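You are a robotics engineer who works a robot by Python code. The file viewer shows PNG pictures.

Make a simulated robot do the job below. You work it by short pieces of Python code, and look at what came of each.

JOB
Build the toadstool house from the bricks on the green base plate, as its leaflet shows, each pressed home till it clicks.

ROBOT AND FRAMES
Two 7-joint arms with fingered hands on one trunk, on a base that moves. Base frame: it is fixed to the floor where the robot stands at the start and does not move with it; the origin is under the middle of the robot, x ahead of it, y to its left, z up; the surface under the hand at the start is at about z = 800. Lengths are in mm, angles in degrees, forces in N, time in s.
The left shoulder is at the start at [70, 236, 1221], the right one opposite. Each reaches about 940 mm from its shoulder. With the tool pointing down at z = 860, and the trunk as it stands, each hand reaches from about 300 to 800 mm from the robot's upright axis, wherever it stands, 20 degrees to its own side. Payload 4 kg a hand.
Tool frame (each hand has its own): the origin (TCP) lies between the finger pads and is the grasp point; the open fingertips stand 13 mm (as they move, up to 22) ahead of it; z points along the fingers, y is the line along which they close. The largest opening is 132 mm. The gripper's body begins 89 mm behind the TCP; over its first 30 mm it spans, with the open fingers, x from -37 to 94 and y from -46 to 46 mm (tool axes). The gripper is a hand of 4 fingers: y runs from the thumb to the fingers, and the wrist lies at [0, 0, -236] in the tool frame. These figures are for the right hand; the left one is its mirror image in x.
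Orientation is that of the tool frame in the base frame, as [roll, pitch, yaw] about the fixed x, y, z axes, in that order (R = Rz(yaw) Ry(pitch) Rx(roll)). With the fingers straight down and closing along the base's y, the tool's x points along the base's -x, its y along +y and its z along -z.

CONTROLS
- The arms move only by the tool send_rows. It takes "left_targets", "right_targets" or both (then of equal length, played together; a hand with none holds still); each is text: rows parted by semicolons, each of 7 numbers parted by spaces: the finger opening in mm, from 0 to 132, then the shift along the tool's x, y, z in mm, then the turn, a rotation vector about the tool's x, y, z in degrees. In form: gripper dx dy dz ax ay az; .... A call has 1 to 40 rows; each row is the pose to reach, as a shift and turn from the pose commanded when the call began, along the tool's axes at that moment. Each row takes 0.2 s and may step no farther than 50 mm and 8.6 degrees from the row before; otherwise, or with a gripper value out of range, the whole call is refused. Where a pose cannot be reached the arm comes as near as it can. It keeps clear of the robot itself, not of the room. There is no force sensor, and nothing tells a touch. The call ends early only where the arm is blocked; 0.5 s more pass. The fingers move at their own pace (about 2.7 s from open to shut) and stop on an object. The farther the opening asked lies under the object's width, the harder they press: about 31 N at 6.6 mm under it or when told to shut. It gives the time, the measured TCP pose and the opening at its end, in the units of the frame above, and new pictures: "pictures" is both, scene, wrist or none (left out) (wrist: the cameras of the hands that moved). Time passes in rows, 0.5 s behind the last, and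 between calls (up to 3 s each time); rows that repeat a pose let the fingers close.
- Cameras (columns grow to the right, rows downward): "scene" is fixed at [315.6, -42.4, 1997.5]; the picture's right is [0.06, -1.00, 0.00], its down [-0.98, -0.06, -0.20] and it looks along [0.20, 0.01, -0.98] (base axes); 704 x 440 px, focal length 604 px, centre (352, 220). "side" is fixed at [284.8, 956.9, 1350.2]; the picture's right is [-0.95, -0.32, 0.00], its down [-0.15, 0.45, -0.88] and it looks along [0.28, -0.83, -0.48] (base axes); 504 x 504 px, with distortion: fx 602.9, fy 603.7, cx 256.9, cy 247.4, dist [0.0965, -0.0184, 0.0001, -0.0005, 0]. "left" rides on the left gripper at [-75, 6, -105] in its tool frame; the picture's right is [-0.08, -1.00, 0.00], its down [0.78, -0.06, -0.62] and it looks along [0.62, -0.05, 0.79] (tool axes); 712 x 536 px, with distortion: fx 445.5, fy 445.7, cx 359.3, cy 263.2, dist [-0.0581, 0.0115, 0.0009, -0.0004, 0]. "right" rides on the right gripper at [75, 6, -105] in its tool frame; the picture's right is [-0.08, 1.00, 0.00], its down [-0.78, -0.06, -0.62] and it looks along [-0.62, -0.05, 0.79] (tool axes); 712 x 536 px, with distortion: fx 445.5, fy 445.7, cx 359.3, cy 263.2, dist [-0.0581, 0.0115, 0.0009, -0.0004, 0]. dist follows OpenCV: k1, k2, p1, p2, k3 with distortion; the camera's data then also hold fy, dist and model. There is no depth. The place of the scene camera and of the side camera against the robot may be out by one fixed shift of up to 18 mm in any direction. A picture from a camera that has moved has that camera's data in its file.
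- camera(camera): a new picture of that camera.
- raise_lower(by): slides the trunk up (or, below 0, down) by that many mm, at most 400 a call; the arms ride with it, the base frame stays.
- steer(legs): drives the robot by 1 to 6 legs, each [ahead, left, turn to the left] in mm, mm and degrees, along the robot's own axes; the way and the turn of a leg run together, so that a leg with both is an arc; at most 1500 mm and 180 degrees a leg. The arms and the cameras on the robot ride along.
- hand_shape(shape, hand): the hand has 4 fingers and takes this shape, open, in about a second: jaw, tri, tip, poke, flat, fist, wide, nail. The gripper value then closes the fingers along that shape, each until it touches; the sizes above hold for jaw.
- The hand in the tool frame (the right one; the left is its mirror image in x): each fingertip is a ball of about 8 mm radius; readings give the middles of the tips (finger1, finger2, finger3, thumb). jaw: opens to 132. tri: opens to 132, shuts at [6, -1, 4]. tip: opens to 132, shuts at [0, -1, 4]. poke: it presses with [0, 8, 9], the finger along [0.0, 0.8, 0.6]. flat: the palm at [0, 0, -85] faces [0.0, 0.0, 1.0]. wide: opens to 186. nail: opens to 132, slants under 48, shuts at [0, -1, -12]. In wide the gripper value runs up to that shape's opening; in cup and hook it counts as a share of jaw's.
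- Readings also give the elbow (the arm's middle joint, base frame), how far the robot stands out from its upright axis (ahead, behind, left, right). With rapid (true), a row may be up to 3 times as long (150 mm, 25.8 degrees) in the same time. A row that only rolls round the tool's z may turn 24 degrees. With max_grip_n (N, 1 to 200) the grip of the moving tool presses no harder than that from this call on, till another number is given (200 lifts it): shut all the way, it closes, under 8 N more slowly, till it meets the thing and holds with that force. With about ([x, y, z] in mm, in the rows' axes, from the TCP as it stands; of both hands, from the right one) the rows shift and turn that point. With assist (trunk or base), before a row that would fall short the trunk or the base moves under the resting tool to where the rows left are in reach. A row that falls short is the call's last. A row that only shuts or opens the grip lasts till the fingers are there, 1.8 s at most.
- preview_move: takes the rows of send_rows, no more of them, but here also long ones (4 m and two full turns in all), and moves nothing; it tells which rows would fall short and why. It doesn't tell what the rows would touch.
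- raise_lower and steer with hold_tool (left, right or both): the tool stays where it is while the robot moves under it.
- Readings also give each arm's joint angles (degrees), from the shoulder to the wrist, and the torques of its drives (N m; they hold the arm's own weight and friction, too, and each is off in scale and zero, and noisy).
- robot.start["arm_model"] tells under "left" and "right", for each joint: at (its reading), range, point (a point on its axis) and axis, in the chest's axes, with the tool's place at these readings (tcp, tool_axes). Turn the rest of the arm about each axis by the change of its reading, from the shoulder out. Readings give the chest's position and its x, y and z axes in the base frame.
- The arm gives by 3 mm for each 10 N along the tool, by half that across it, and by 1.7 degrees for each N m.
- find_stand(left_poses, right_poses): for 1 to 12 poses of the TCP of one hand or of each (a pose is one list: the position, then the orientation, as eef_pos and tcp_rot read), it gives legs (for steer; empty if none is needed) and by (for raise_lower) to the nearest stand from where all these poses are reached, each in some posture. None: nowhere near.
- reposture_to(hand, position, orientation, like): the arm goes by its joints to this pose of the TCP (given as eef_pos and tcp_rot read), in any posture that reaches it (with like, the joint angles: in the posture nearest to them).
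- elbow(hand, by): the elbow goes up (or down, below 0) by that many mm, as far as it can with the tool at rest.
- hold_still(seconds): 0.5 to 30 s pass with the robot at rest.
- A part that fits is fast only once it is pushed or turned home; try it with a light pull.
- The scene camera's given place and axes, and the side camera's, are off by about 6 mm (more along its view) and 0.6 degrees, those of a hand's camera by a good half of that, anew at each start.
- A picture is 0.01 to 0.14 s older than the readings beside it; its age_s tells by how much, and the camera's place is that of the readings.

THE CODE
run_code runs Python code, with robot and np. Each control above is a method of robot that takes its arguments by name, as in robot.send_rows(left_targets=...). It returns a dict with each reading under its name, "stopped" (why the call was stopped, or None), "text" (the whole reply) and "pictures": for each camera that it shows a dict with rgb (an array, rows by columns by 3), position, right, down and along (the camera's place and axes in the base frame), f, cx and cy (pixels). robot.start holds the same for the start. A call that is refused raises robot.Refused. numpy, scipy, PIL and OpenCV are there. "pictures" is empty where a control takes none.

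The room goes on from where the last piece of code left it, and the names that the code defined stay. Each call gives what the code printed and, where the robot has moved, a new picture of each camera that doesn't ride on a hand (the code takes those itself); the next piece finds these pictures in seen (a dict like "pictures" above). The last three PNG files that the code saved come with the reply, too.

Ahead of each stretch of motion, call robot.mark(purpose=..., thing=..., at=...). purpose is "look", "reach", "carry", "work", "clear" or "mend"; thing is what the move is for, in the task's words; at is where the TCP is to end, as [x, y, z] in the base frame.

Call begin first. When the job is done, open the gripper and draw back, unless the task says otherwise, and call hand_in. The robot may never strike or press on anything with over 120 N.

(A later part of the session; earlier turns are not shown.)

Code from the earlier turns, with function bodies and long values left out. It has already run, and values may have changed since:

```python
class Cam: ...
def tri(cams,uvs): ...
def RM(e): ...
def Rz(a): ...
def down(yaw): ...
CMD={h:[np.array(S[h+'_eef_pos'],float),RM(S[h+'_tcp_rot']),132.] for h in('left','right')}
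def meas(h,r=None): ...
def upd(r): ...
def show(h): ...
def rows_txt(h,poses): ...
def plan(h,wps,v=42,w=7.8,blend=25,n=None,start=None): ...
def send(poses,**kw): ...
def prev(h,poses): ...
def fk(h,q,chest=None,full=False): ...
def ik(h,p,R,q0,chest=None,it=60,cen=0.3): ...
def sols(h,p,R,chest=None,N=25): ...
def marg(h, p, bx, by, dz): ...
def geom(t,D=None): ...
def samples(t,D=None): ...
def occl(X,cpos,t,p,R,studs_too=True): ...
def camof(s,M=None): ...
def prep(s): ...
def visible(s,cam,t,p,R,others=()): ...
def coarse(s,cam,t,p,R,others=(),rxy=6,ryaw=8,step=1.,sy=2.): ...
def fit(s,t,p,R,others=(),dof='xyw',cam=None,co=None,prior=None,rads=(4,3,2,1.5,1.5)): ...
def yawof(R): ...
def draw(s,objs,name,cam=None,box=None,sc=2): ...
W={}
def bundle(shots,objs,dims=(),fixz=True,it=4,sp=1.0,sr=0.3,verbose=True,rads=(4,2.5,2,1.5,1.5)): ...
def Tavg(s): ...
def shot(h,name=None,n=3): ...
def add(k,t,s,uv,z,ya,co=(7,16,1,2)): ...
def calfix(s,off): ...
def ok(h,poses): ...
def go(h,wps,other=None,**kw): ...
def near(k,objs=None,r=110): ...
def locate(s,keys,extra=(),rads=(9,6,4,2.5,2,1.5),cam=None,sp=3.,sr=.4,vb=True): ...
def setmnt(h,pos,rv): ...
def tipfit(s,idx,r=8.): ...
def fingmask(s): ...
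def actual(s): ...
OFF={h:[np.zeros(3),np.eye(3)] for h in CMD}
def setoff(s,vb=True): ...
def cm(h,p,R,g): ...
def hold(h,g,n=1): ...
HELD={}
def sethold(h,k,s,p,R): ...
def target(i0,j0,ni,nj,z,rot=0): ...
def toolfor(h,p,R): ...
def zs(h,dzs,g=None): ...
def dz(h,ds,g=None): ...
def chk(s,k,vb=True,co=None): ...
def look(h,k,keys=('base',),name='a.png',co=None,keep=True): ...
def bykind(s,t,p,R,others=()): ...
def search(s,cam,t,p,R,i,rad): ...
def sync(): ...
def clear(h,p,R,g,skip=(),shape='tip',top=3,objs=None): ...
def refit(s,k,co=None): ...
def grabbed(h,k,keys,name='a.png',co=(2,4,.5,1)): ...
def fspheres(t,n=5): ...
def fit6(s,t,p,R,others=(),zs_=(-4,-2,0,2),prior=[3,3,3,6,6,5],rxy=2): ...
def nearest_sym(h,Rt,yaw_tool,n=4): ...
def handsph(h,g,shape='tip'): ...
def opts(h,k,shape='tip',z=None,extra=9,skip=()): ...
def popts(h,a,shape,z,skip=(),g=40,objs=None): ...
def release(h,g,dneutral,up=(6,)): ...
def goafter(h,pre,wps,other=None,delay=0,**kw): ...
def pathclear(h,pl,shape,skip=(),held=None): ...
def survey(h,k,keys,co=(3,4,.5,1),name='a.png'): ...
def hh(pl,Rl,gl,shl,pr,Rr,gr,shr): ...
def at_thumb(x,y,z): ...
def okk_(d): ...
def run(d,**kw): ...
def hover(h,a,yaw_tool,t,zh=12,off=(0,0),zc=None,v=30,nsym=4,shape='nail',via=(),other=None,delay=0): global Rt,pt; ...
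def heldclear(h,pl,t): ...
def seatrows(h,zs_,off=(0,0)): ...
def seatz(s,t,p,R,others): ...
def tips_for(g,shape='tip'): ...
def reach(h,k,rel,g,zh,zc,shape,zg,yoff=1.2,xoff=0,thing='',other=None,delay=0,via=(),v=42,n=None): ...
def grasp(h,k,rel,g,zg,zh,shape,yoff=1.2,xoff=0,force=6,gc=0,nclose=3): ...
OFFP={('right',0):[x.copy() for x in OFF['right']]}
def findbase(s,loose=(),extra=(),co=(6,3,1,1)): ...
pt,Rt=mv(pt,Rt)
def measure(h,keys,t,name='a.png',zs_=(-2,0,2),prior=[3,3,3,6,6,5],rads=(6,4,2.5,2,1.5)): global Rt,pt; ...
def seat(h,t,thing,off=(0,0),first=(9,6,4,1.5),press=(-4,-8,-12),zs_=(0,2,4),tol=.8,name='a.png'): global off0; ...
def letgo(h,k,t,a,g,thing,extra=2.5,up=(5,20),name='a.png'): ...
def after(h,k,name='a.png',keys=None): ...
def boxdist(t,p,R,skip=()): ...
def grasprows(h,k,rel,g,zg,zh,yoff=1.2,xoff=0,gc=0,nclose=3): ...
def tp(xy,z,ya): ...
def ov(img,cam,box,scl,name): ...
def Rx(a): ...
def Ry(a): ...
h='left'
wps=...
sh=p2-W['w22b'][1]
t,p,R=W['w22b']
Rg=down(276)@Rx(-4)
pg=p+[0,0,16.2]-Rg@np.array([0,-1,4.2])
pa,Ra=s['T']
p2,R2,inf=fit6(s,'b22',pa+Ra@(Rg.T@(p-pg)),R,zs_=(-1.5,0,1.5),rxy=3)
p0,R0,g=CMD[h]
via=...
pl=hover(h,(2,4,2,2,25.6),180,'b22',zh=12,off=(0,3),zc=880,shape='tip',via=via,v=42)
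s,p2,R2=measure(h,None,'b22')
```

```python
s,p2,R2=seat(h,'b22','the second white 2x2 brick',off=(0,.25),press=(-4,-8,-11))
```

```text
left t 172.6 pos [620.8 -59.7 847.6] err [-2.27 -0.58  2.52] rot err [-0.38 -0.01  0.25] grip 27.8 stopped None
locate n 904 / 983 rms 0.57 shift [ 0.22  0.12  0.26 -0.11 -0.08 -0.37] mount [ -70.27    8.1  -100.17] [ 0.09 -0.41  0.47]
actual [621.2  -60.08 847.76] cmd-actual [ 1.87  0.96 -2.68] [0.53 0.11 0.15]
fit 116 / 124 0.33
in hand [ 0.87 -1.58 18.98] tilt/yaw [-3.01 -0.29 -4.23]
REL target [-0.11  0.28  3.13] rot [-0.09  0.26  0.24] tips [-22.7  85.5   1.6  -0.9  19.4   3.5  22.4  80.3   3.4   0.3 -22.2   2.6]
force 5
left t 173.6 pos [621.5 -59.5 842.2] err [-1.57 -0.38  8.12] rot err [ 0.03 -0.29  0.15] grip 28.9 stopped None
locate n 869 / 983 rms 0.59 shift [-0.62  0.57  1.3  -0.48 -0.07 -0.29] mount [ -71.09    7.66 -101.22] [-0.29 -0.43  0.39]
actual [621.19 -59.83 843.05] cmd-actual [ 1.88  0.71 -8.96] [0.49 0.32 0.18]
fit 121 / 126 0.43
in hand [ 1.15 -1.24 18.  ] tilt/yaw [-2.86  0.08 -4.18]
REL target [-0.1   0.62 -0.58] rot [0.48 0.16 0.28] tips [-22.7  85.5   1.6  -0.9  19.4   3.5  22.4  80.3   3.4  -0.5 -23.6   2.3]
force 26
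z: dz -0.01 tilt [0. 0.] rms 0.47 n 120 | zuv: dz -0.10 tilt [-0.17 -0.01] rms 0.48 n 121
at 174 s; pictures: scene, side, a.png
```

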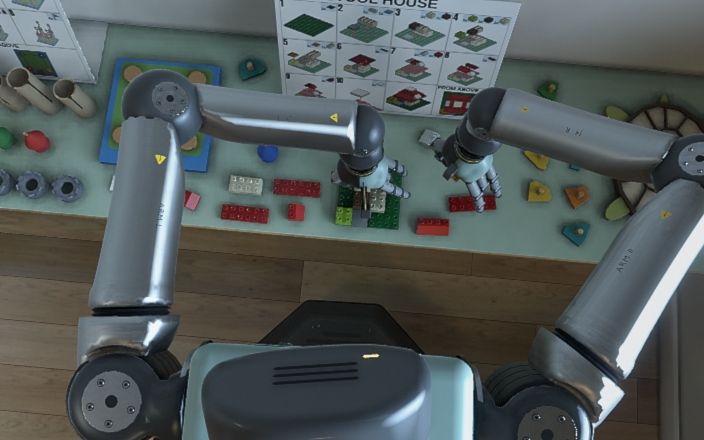

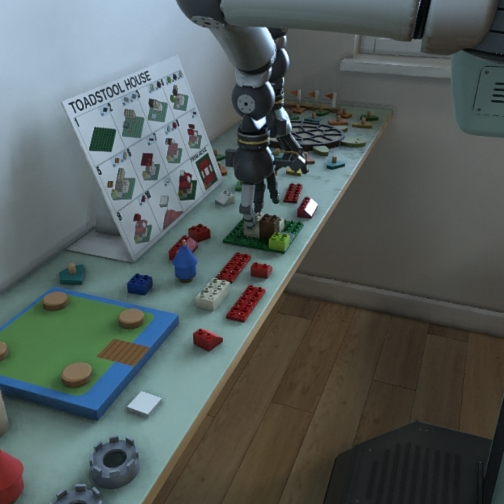

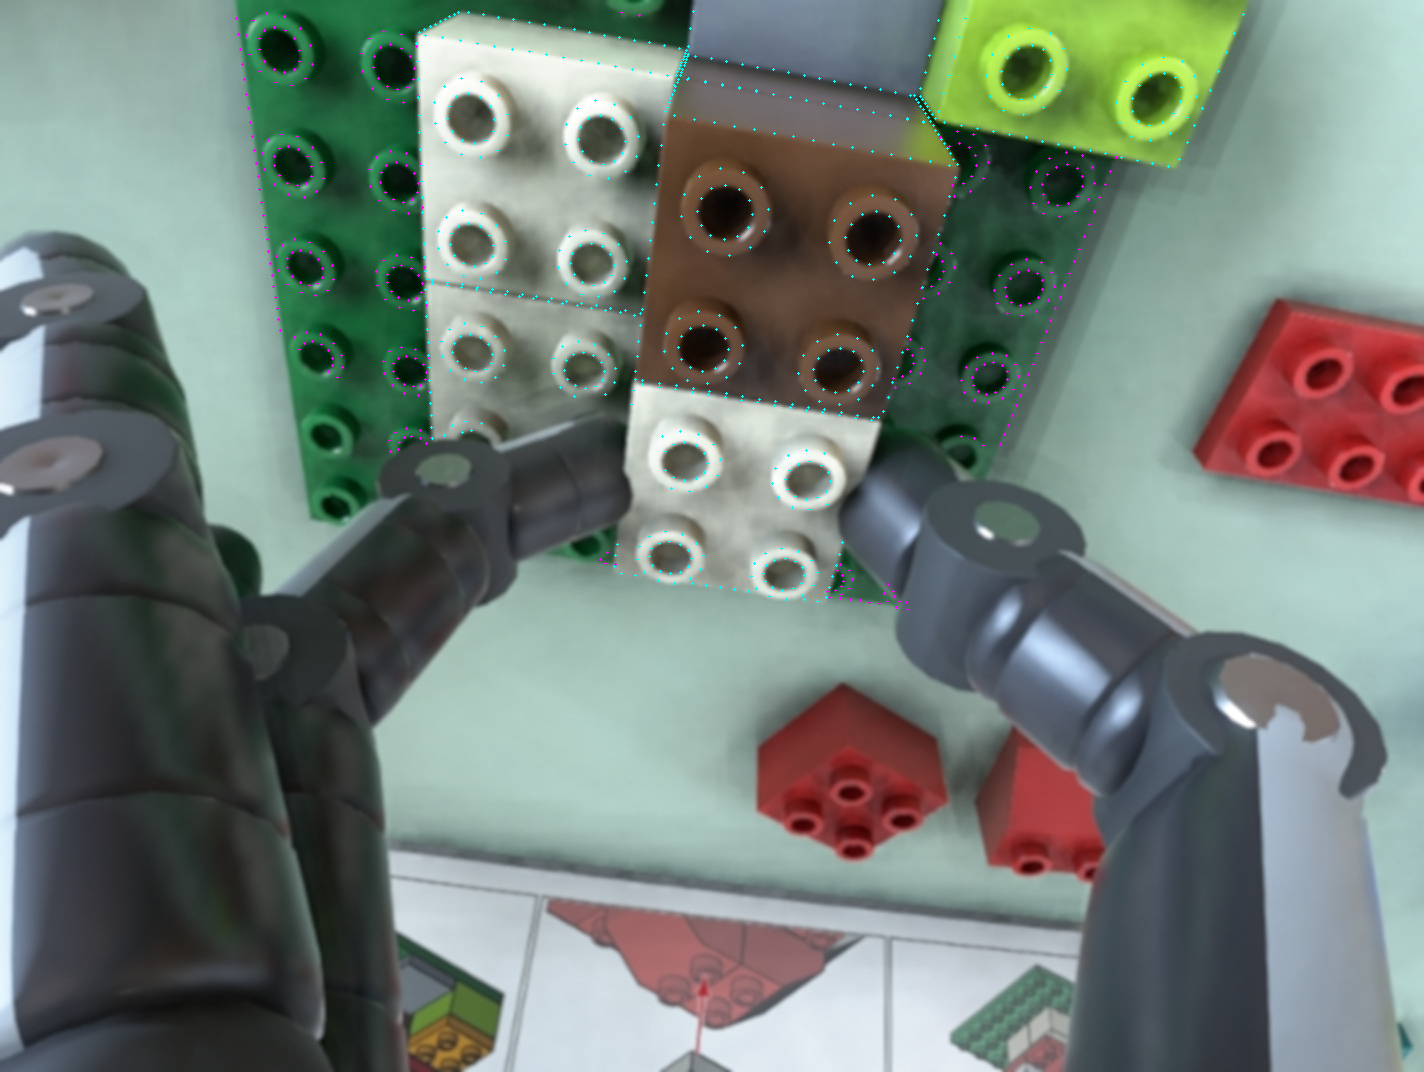

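```python
s=letgo(h,'w22b','b22',(2,4,2,2,25.6,0),44,'second white 2x2 brick',extra=1.0,up=(6,24))
t,p,R=W['w24b']
for ya in(176,180,184):
  for tl in(0,-2,-3,-4):
    Rg=down(ya)@Rx(tl); pg=p+[0,0,16.2]-Rg@np.array([0,-1,4.2]); print(ya,tl,clear('left',pg,Rg,73,skip=['w24b'],shape='tip'))
popts('left',(4,2,2,4,25.6),'tip',21,g=73)
popts('right',(0,0,2,2,25.6),'nail',2,g=40)
```

```text
left t 176.1 pos [622.3 -60.6 867.6] err [-0.77 -1.48  0.79] rot err [ 0.03 -0.19  0.25] grip 45.1 stopped None
locate n 1112 / 1209 rms 0.55 shift [-1.44  0.64 -0.36 -0.16 -0.11 -0.39] mount [-71.91   7.47 -99.57] [ 0.04 -0.37  0.49]
actual [621.39 -59.71 868.11] cmd-actual [ 1.69  0.59 -1.3 ] [0.14 0.17 0.15]
z: dz -0.08 tilt [0. 0.] rms 0.39 n 153 | zuv: dz -0.06 tilt [ 0.03 -0.01] rms 0.36 n 152
[-23.2 100.6 -11.    0.   30.3   5.   22.7 103.4 -12.4  -0.4 -32.3   4. ]
176 0 [(-1.7, 'rs2a', 'f3'), (4.8, 'p1', 'f1'), (24.0, 'tower', 'f1')]
176 -2 [(0.9, 'rs2a', 'f3'), (7.3, 'p1', 'f2'), (24.5, 'tower', 'f1')]
176 -3 [(2.3, 'rs2a', 'f3'), (7.8, 'p1', 'f2'), (24.7, 'tower', 'f1')]
176 -4 [(3.8, 'rs2a', 'f3'), (8.2, 'p1', 'f2'), (25.0, 'tower', 'f1')]
180 0 [(3.8, 'rs2a', 'f3'), (6.2, 'p1', 'f2'), (20.0, 'tower', 'f1')]
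180 -2 [(5.3, 'rs2a', 'f3'), (7.3, 'p1', 'f2'), (20.5, 'tower', 'f1')]
180 -3 [(6.3, 'rs2a', 'f3'), (7.9, 'p1', 'f2'), (20.7, 'tower', 'f1')]
180 -4 [(7.4, 'rs2a', 'f3'), (8.5, 'p1', 'f2'), (20.9, 'tower', 'f1')]
184 0 [(6.3, 'p1', 'f3'), (10.0, 'rs2a', 'f3'), (15.6, 'tower', 'f1')]
184 -2 [(7.5, 'p1', 'f2'), (11.0, 'rs2a', 'f3'), (16.1, 'tower', 'f1')]
184 -3 [(8.0, 'p1', 'f2'), (11.7, 'rs2a', 'f3'), (16.4, 'tower', 'f1')]
184 -4 [(8.6, 'p1', 'f2'), (12.5, 'rs2a', 'f3'), (16.8, 'tower', 'f1')]
place (4, 2, 2, 4, 25.6) tip -93 [(12.1, 'br_b', 'th'), (12.7, 'w24a', 'f2'), (13.3, 'w22a', 'th')]
place (4, 2, 2, 4, 25.6) tip -3 [(-8.0, 'w22b', 'f2'), (-7.1, 'br_b', 'f2'), (4.4, 'w24a', 'f2')]
place (4, 2, 2, 4, 25.6) tip 87 [(12.2, 'br_b', 'f2'), (12.7, 'w22a', 'f2'), (13.2, 'w22b', 'th')]
place (4, 2, 2, 4, 25.6) tip 177 [(-9.0, 'w22b', 'th'), (-8.0, 'br_b', 'th'), (4.6, 'w24a', 'th')]
place (0, 0, 2, 2, 25.6) nail -93 [(-11.5, 'w22b', 'f3'), (-8.9, 'w24a', 'f3'), (5.7, 'br_b', 'f2')]
place (0, 0, 2, 2, 25.6) nail -3 [(6.0, 'rs2a', 'f1'), (6.5, 'br_b', 'th'), (9.7, 'lime', 'th')]
place (0, 0, 2, 2, 25.6) nail 87 [(5.2, 'br_b', 'th'), (5.5, 'w22b', 'th'), (9.7, 'lime', 'th')]
place (0, 0, 2, 2, 25.6) nail 177 [(-8.5, 'w22a', 'f1'), (7.1, 'br_b', 'f2'), (9.7, 'lime', 'th')]
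at 176 s; pictures: scene, side, a.png
```

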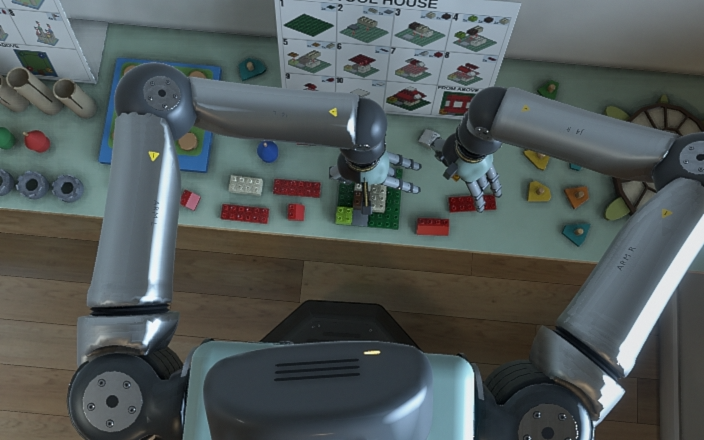

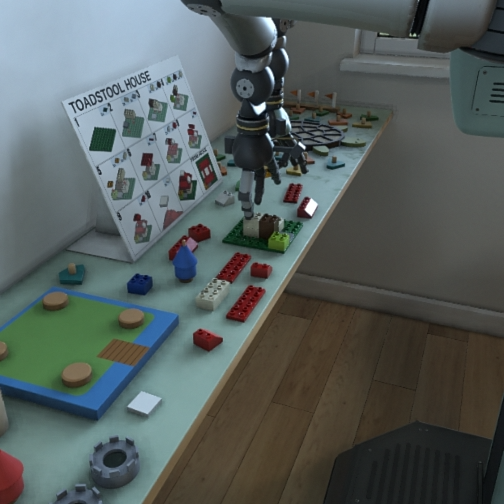

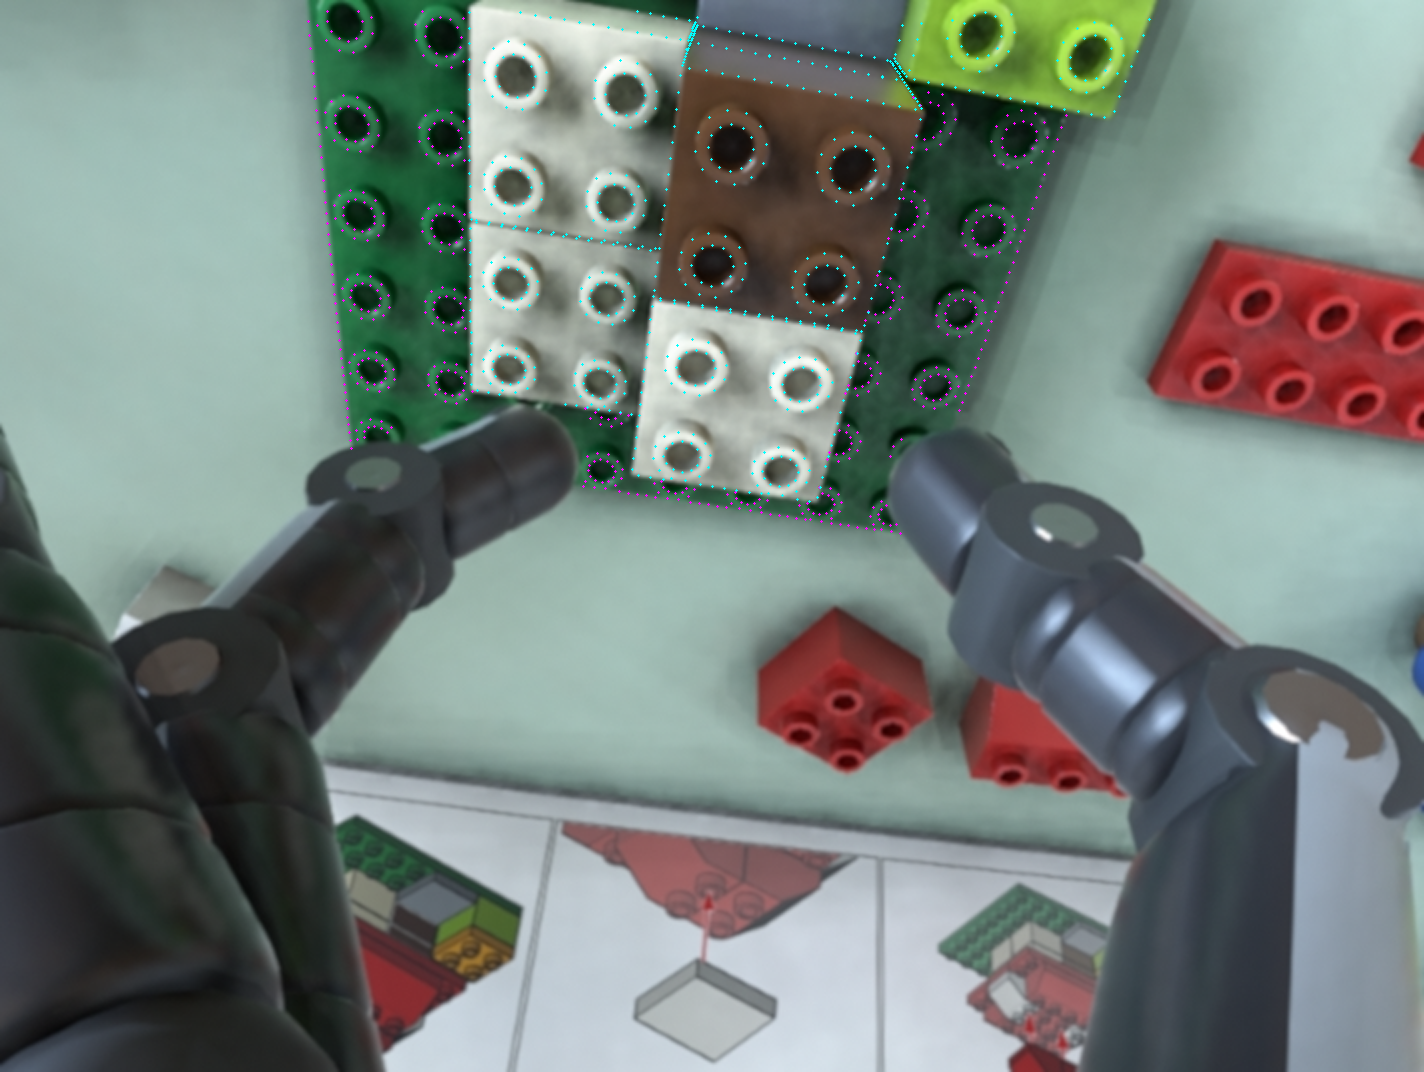

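```python
h='left'; t,p,R=W['w24b']; Rg=down(179)@Rx(-3); pg=p+[0,0,16.2]-Rg@np.array([0,-1,4.2])
pL=plan(h,[(CMD[h][0]+[0,0,20],CMD[h][1],60),cm(h,[600,60,890],Rg,74),cm(h,np.r_[pg[:2],885],Rg,74),cm(h,np.r_[pg[:2],852],Rg,74)],blend=22); pathclear(h,pL,'tip')
OFF['right']=[x.copy() for x in OFFP[('right',90)]]
pR=hover('right',(0,0,2,2,25.6),87,'p22',zh=14,off=(-1,-1),zc=872,via=[(np.array([590,-150,878.]),down(112),0)],v=30)
pR=hold('right',0,2)+pR
n=max(len(pL),len(pR)); A=pL+[pL[-1]]*(n-len(pL)); B=pR+[pR[-1]]*(n-len(pR))
print(len(pL),len(pR),min(hh(a[0],a[1],74,'tip',b[0],b[1],26,'nail') for a,b in zip(A,B)))
robot.mark(purpose='carry',thing='yellow 2x2 plate (right hand); the left hand goes to the white 2x4',at=[float(v) for v in toolfor('right',pt,Rt)[0]])
run({'left':pL,'right':pR})
s,p2,R2=measure('right',None,'p22')
```

```text
path clearance (19.2, 'w24b', 'th', array([612., 179., 851.]))
hover [556.54 -24.25 841.66] [-0.34  0.54 87.77]
path clearance (9.4, 'br_b', 'th', array([555., -24., 841.]))
held clearance (2.1, 'br_b', array([557., -24., 842.]))
9 13 (np.float64(35.8), 'f1', 'th')
left t 180.1 pos [610.6 178.  851.6] err [-1.4 -0.6  0.9] rot err [-0.24 -0.07  0.15] grip 72.7 stopped None
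right t 180.1 pos [555.9 -23.5 841.8] err [0.93 0.17 0.37] rot err [-0.34 -0.06 -0.34] grip 23.4 stopped None
base moved [-0.36  0.27  0.  ] 0.36 224 0.62
locate n 881 / 946 rms 0.59 shift [ 0.45  0.31 -0.04 -0.09  0.12  0.02] mount [  74.97    6.46 -105.16] [-0.17  0.09 -0.04]
actual [555.8  -23.17 841.31] cmd-actual [-0.83 -0.5   0.12] [ 0.49 -0.03  0.16]
fit 150 / 154 0.47
in hand [ 0.14 -1.26  2.31] tilt/yaw [-0.46 -2.65 89.99]
REL target [-1.77 -1.3  13.4 ] rot [-2.74 -0.18 -0.74] tips [ 22.3  87.8  -0.6   0.4  19.5 -11.2 -23.4  82.4   0.5   0.1 -24.1 -11.6]
at 180 s; pictures: scene, side, a.png
```

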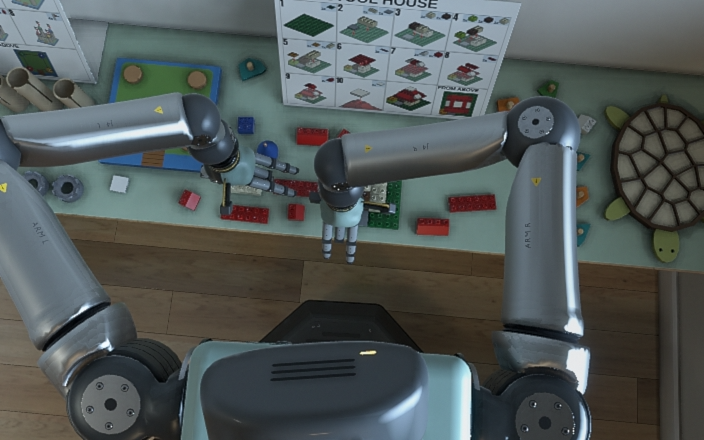

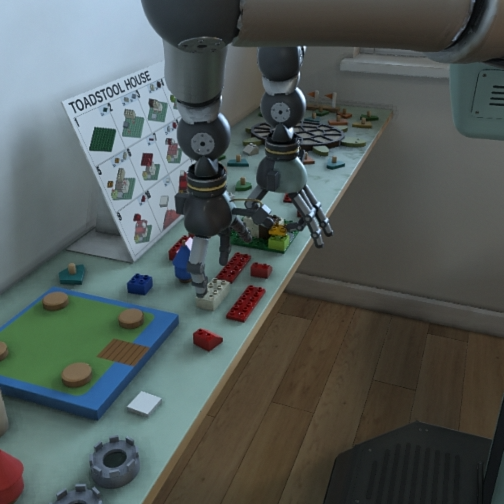

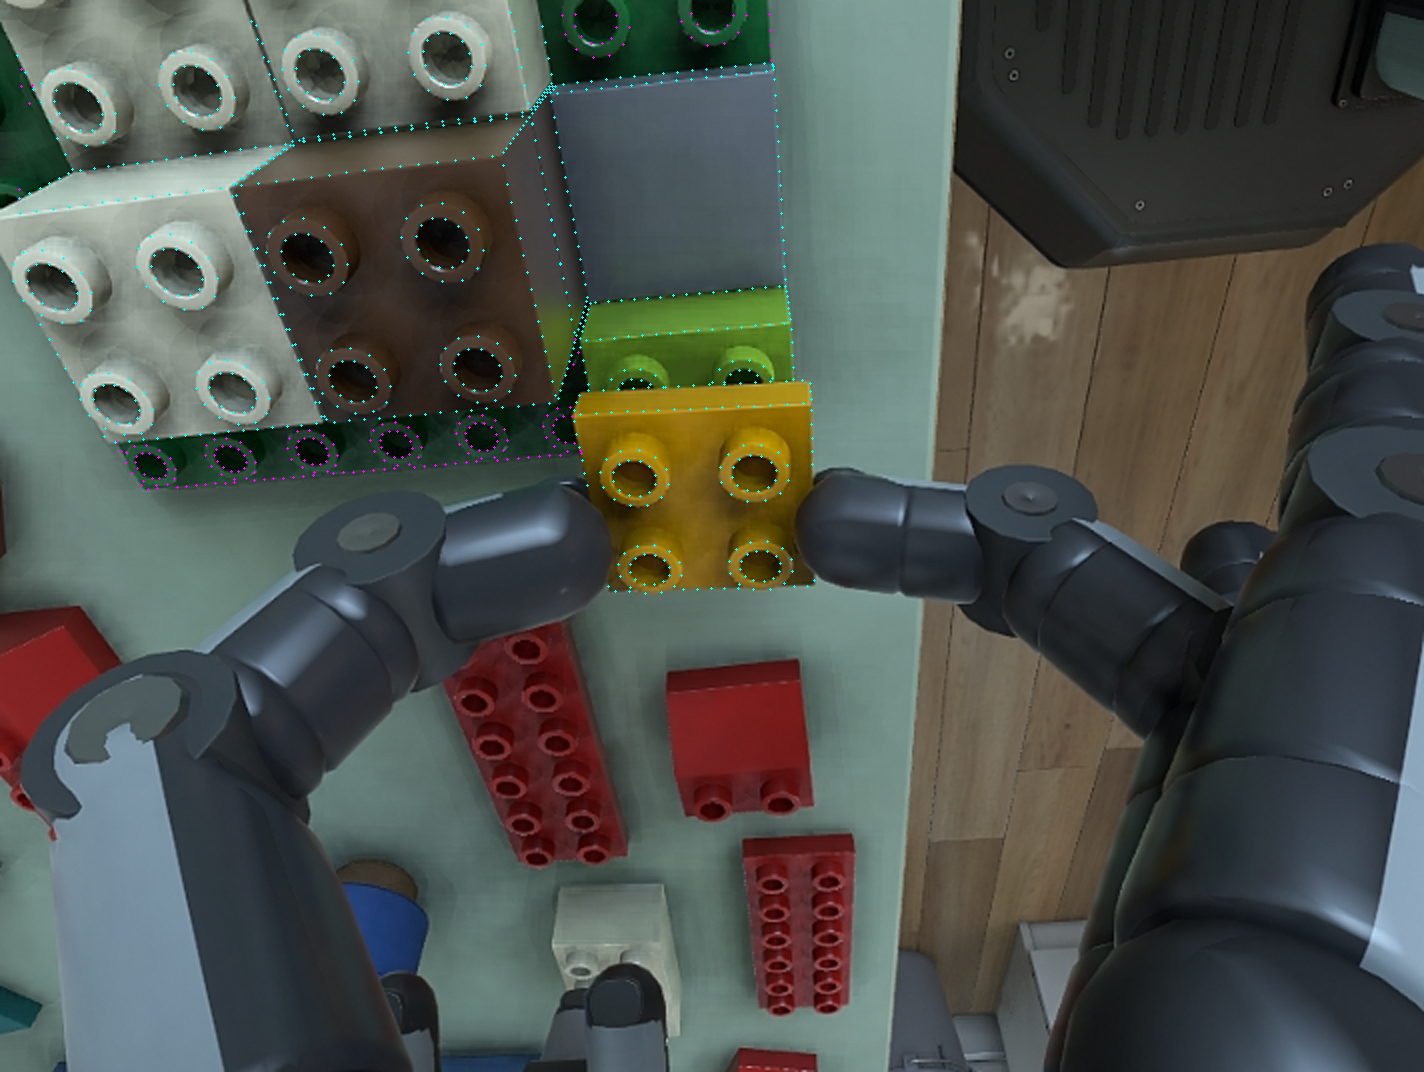

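```python
def level(h,piv=5.):
    k,pb,Rb=HELD[h]; z=Rb[:,2]; a=np.degrees(np.arctan2(z[0],-z[2])); Q=Ry(a)
    if abs((Q@z)[0])>1e-3: Q=Ry(-a)
    c=pb+z*piv; HELD[h]=[k,c+Q@(pb-c),Q@Rb]
level('right'); print(HELD['right'])
s,p2,R2=seat('right','p22','the yellow plate',press=(-4,-8,-12))
```

```text
['yel', array([ 0.18, -1.26,  2.31]), array([[-0.  ,  1.  , -0.  ],
       [ 1.  ,  0.  , -0.05],
       [-0.05, -0.  , -1.  ]])]
right t 181.1 pos [556.6 -24.5 831.4] err [0.5  0.98 1.93] rot err [-0.3  -0.22 -0.17] grip 23.3 stopped None
locate n 826 / 874 rms 0.58 shift [ 0.07 -0.25  0.05 -0.17  0.05 -0.21] mount [  75.55    6.82 -105.24] [-0.09  0.18  0.18]
actual [556.92 -24.83 830.74] cmd-actual [-0.82 -0.65 -1.27] [0.5  0.15 0.27]
fit 151 / 154 0.36
in hand [ 0.07 -1.26  2.25] tilt/yaw [-0.48 -2.72 90.05]
REL target [-0.26 -0.02  2.96] rot [ 0.11  0.48 -0.03] tips [ 22.3  87.8  -0.6   0.4  19.5 -11.2 -23.4  82.4   0.5   0.1 -24.1 -11.6]
force 5
right t 182.0 pos [556.7 -23.8 824.3] err [0.6  1.68 6.83] rot err [-0.21 -0.53 -0.08] grip 27.5 stopped None
locate n 742 / 820 rms 0.61 shift [ 0.74 -0.05  0.65 -0.1   0.09 -0.27] mount [  75.33    6.12 -105.81] [-0.14  0.12  0.25]
actual [557.27 -24.66 824.35] cmd-actual [-1.17 -0.82 -6.88] [0.38 0.41 0.25]
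fit 142 / 145 0.34
in hand [ 0.37 -1.07 -0.92] tilt/yaw [-0.08 -3.2  89.96]
REL target [-0.13 -0.02 -0.28] rot [-0.11  0.21 -0.1 ] tips [ 22.3  87.8  -0.6   0.   19.5 -13.8 -23.4  82.4   0.5  -0.4 -23.9 -13.1]
force 23
z: dz -0.17 tilt [0. 0.] rms 0.37 n 147 | zuv: dz -0.15 tilt [-0.01  0.09] rms 0.37 n 148
at 182 s; pictures: scene, side, a.png
```

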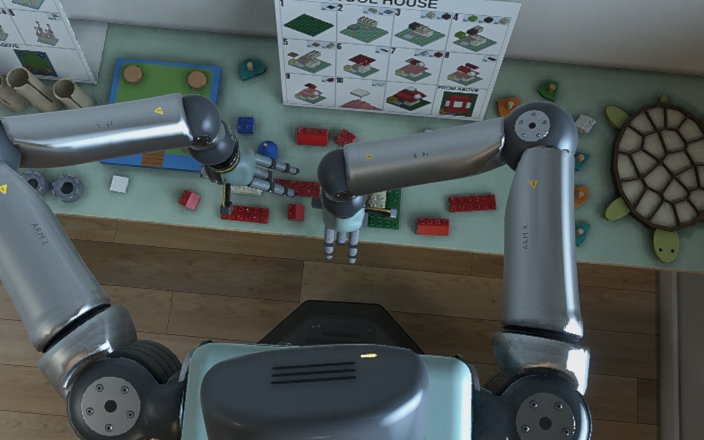

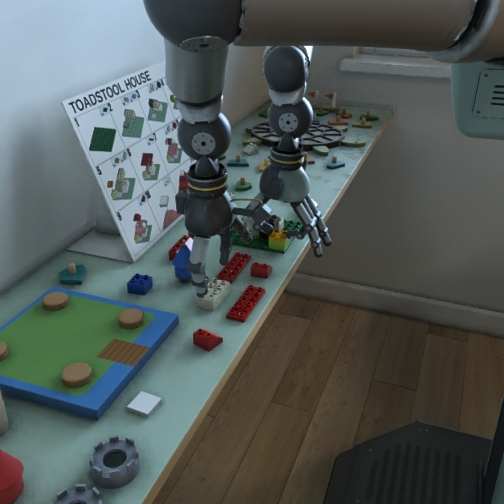

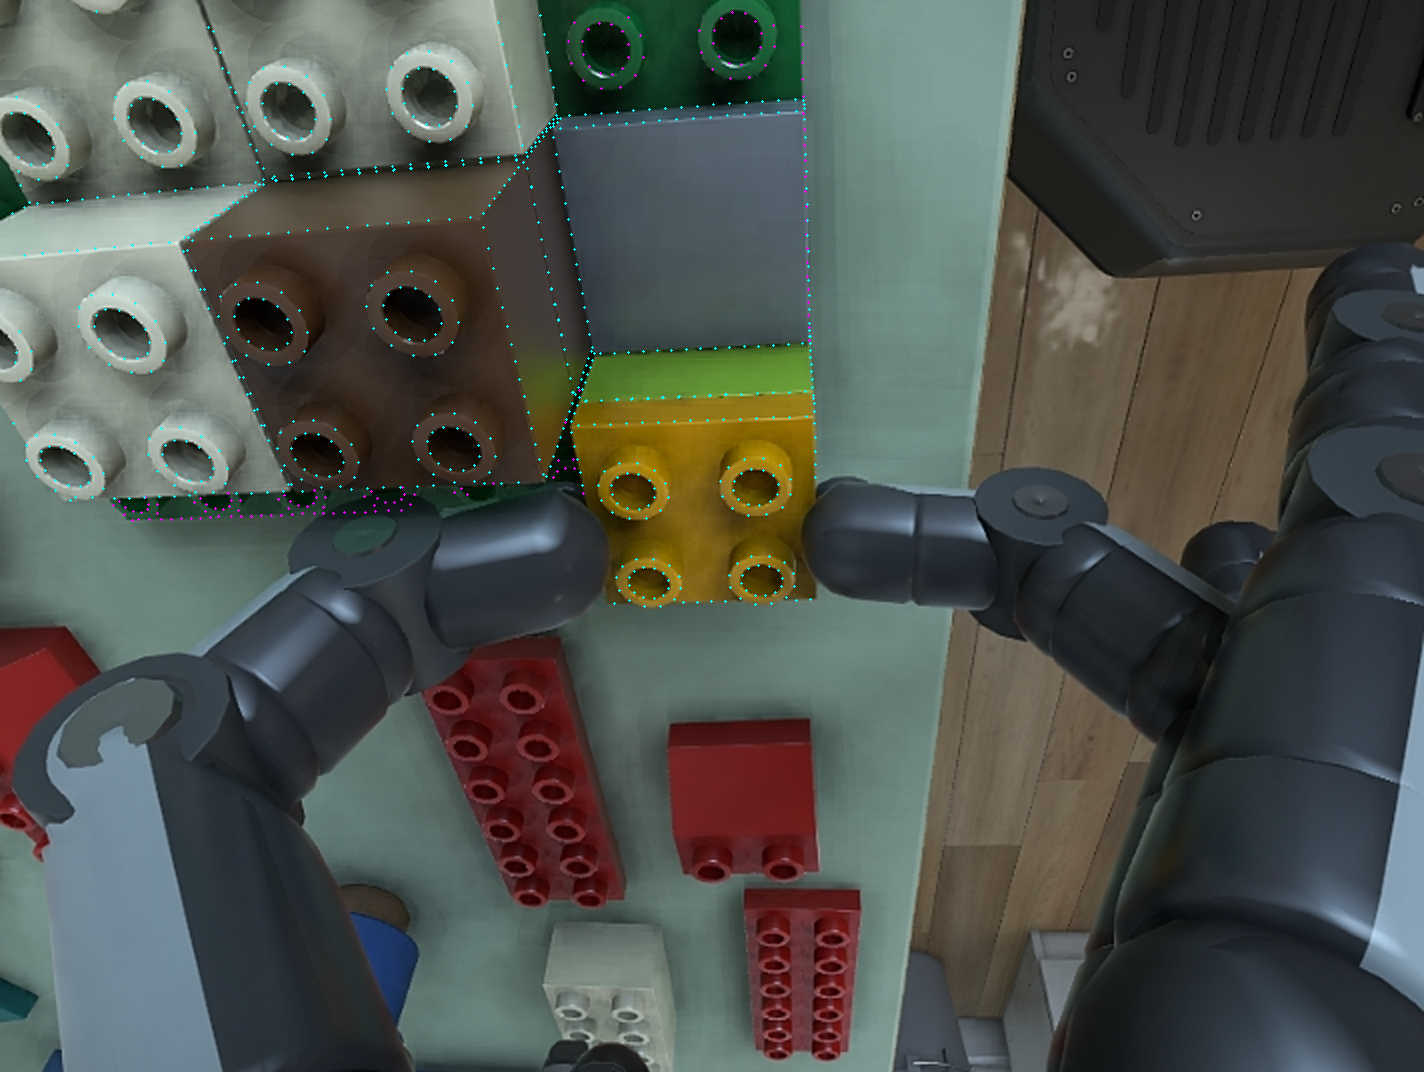

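```python
s=letgo('right','yel','p22',(0,0,2,2,25.6,0),40,'yellow 2x2 plate',extra=2.5,up=(6,22))
sL=survey('left','w24b',['w24b','p1','p2'],name='b.png')
for k in('p1','p2','rs2a'): refit(sL,k,co=(2,3,.5,1))
```

```text
right t 184.4 pos [556.7 -25.3 848.1] err [ 0.6   0.18 -0.87] rot err [-0.2  -0.33 -0.07] grip 39.6 stopped None
locate n 940 / 994 rms 0.54 shift [ 0.56  0.64  0.31 -0.11  0.12 -0.07] mount [  74.65    6.34 -105.47] [-0.17  0.12  0.05]
actual [556.44 -24.93 849.01] cmd-actual [-0.34 -0.55 -0.05] [0.38 0.21 0.08]
z: dz -0.18 tilt [0. 0.] rms 0.47 n 171 | zuv: dz -0.13 tilt [0.06 0.22] rms 0.42 n 170
[ 23.3  99.4  -9.2   0.1  28.5 -11.  -22.7 102.2 -11.8  -0.1 -30.4 -11.6]
locate n 760 / 878 rms 0.75 shift [-1.48 -0.09  1.54  0.09  0.4   0.11] mount [ -71.99    8.39 -101.43] [ 0.29 -0.86 -0.03]
actual [607.81 178.65 853.51] cmd-actual [ 4.19 -0.05 -2.82] [ 0.12 -0.39 -0.2 ]
w24b moved [-0.07  0.05  0.  ] 0.53 305 0.76
[-22.4 102.2 -12.1   0.2  44.6   5.3  22.7 103.4 -12.4  -0.3 -46.3   4. ]
p1 moved [-0.06  0.09  0.  ] 0.08 347 0.55
p2 moved [ 0.05 -0.95  0.  ] 0.05 162 0.79
rs2a moved [-0.31 -0.36  0.  ] -0.51 67 0.45
at 184 s; pictures: scene, side, a.png, b.png
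```

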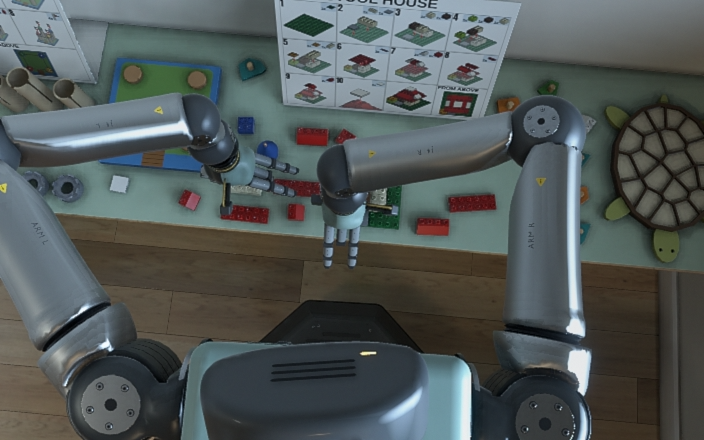

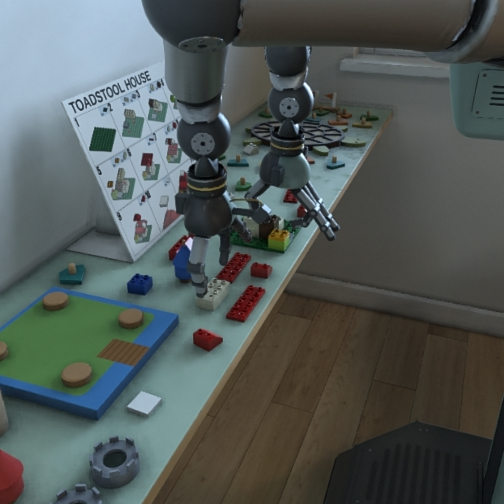

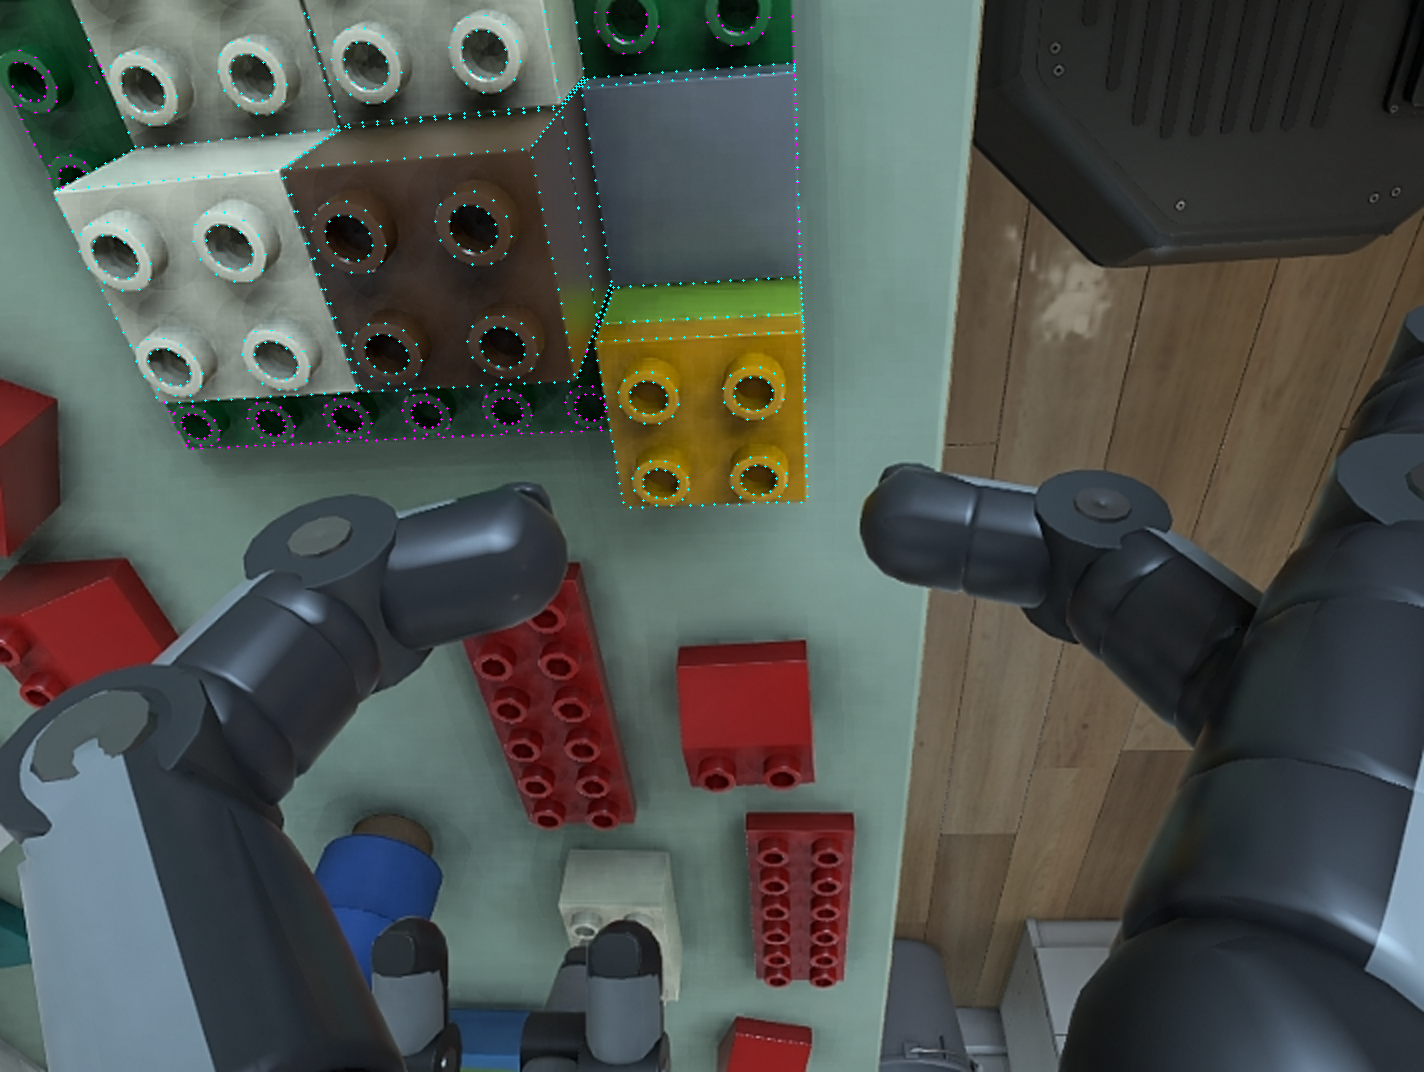

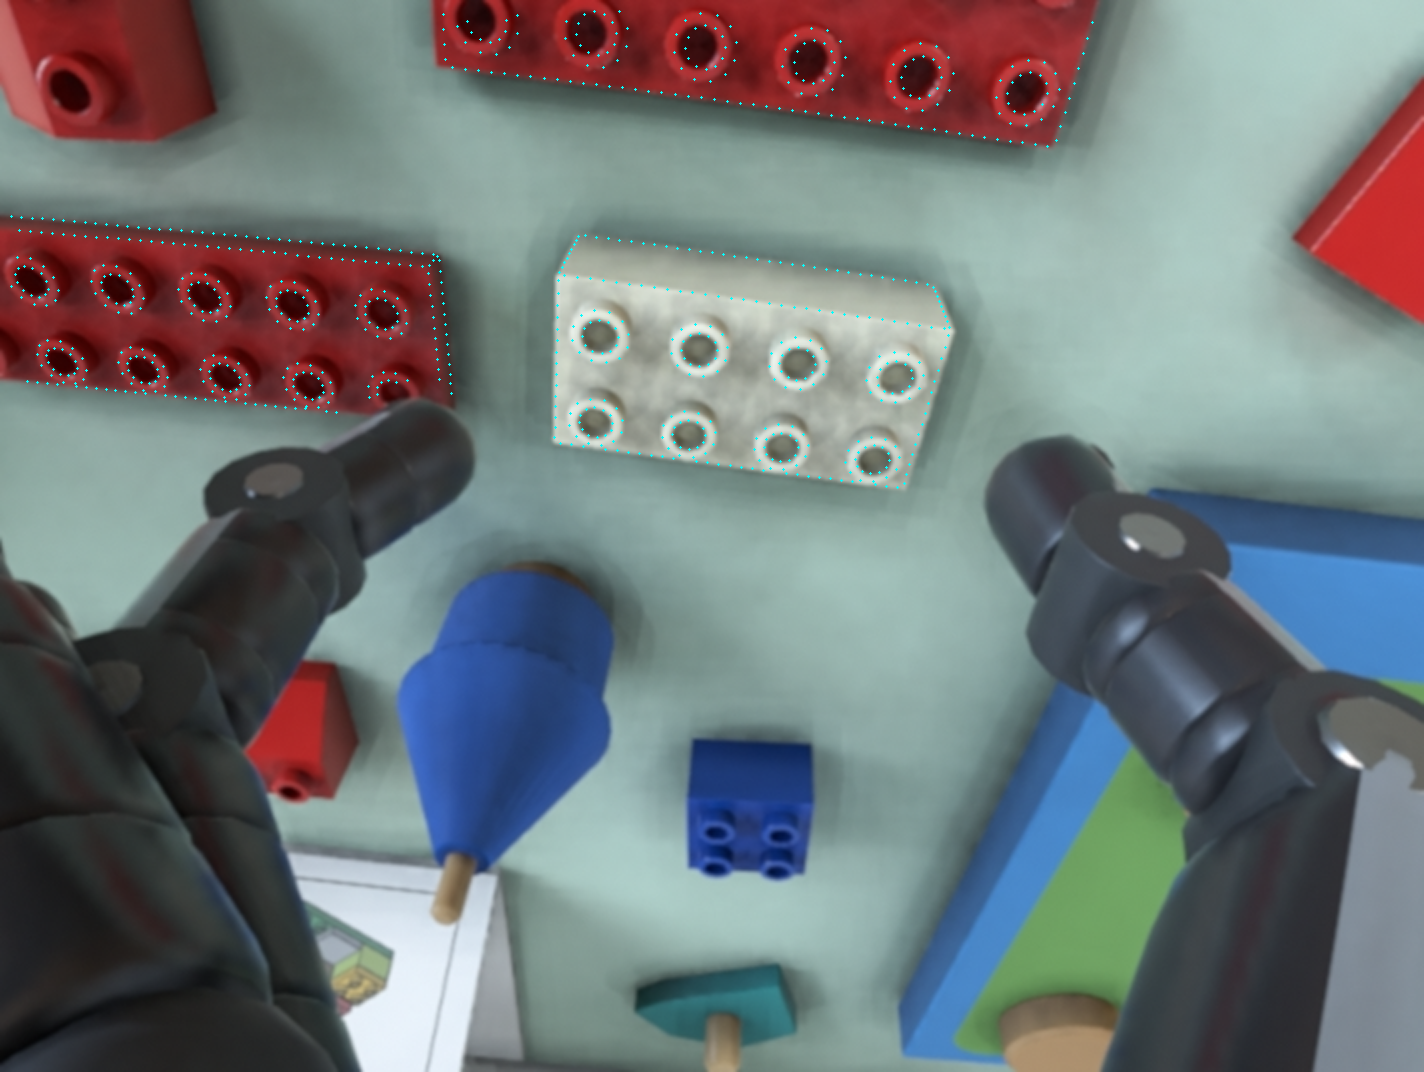

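```python
def survey2(h,keys,name='a.png',s=None,co=(3,4,.5,1),it=3):
    s=s or shot(h); prep(s); s['cam']=camof(s)
    import io,contextlib
    old={k:W[k][1].copy() for k in keys}
    with contextlib.redirect_stdout(io.StringIO()):
        for k in keys: refit(s,k,co=co)
        for _ in range(it):
            locate(s,keys,rads=(3,2,1.5),cam=s['cam'],sp=3,sr=.3)
            for k in keys: refit(s,k)
    locate(s,keys,rads=(2,1.5),cam=s['cam']); setoff(s)
    for k in keys: print(k,W[k][1].round(1),round(yawof(W[k][2]),1),'moved',(W[k][1]-old[k])[:2])
    if name: draw(s,[W[q] for q in keys],name,cam=s['cam'])
    return s
sL=survey2('left',['w24b','p1','p2','rs2a'],name='b.png',s=sL)
opts('right','p3','nail')
popts('right',(1,1,6,2,44.8),'nail',2,g=40); popts('right',(1,5,6,2,44.8),'nail',2,g=40)
```

```text
locate n 917 / 944 rms 0.37 shift [ 0.04 -0.01 -0.06 -0.    0.01 -0.  ] mount [-69.9    7.59 -99.3 ] [-0.04 -0.6   0.16]
actual [610.37 178.51 851.65] cmd-actual [ 1.64  0.09 -0.95] [ 0.45 -0.13 -0.03]
w24b [612.  178.6 800. ] -93.5 moved [ 1.77 -0.27]
p1 [614.6  74.7 800. ] -91.4 moved [1.83 0.41]
p2 [554.3 176.2 800. ] -92.7 moved [ 2.36 -0.32]
rs2a [562.5  71.6 800. ] 0.5 moved [2.05 0.82]
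p3 right nail rel 0 yaw -83 [(-8.2, 'puz', 'f3'), (3.8, 'knob', 'f3'), (43.0, 'ws1', 'f1')]
p3 right nail rel 90 yaw 7 [(-5.0, 'rs4b', 'f1'), (19.6, 'puz', 'th'), (34.7, 'base', 'f3')]
p3 right nail rel 180 yaw 97 [(21.5, 'rs4b', 'f3'), (30.9, 'puz', 'th'), (39.1, 'knob', 'th')]
p3 right nail rel 270 yaw 187 [(1.0, 'puz', 'f1'), (17.7, 'rs4b', 'th'), (20.0, 'knob', 'f1')]
place (1, 1, 6, 2, 44.8) nail -93 [(2.4, 'br_b', 'f2'), (4.1, 'w22b', 'f1'), (14.6, 'w24a', 'f3')]
place (1, 1, 6, 2, 44.8) nail -3 [(2.0, 'br_b', 'f2'), (11.7, 'yel', 'f1'), (15.5, 'lime', 'f1')]
place (1, 1, 6, 2, 44.8) nail 87 [(1.1, 'br_b', 'th'), (3.1, 'w22b', 'th'), (19.1, 'w22a', 'th')]
place (1, 1, 6, 2, 44.8) nail 177 [(0.6, 'br_b', 'th'), (14.0, 'yel', 'th'), (19.1, 'br_a', 'th')]
place (1, 5, 6, 2, 44.8) nail -93 [(0.6, 'w22b', 'th'), (2.5, 'br_b', 'th'), (19.1, 'w24a', 'th')]
place (1, 5, 6, 2, 44.8) nail -3 [(2.4, 'w22b', 'f2'), (19.1, 'w24a', 'th'), (27.6, 'br_b', 'f2')]
place (1, 5, 6, 2, 44.8) nail 87 [(2.0, 'w22b', 'f2'), (3.2, 'br_b', 'f3'), (6.0, 'yel', 'f3')]
place (1, 5, 6, 2, 44.8) nail 177 [(1.1, 'w22b', 'th'), (19.2, 'w24a', 'th'), (25.9, 'br_b', 'th')]
at 184 s; pictures: b.png
```

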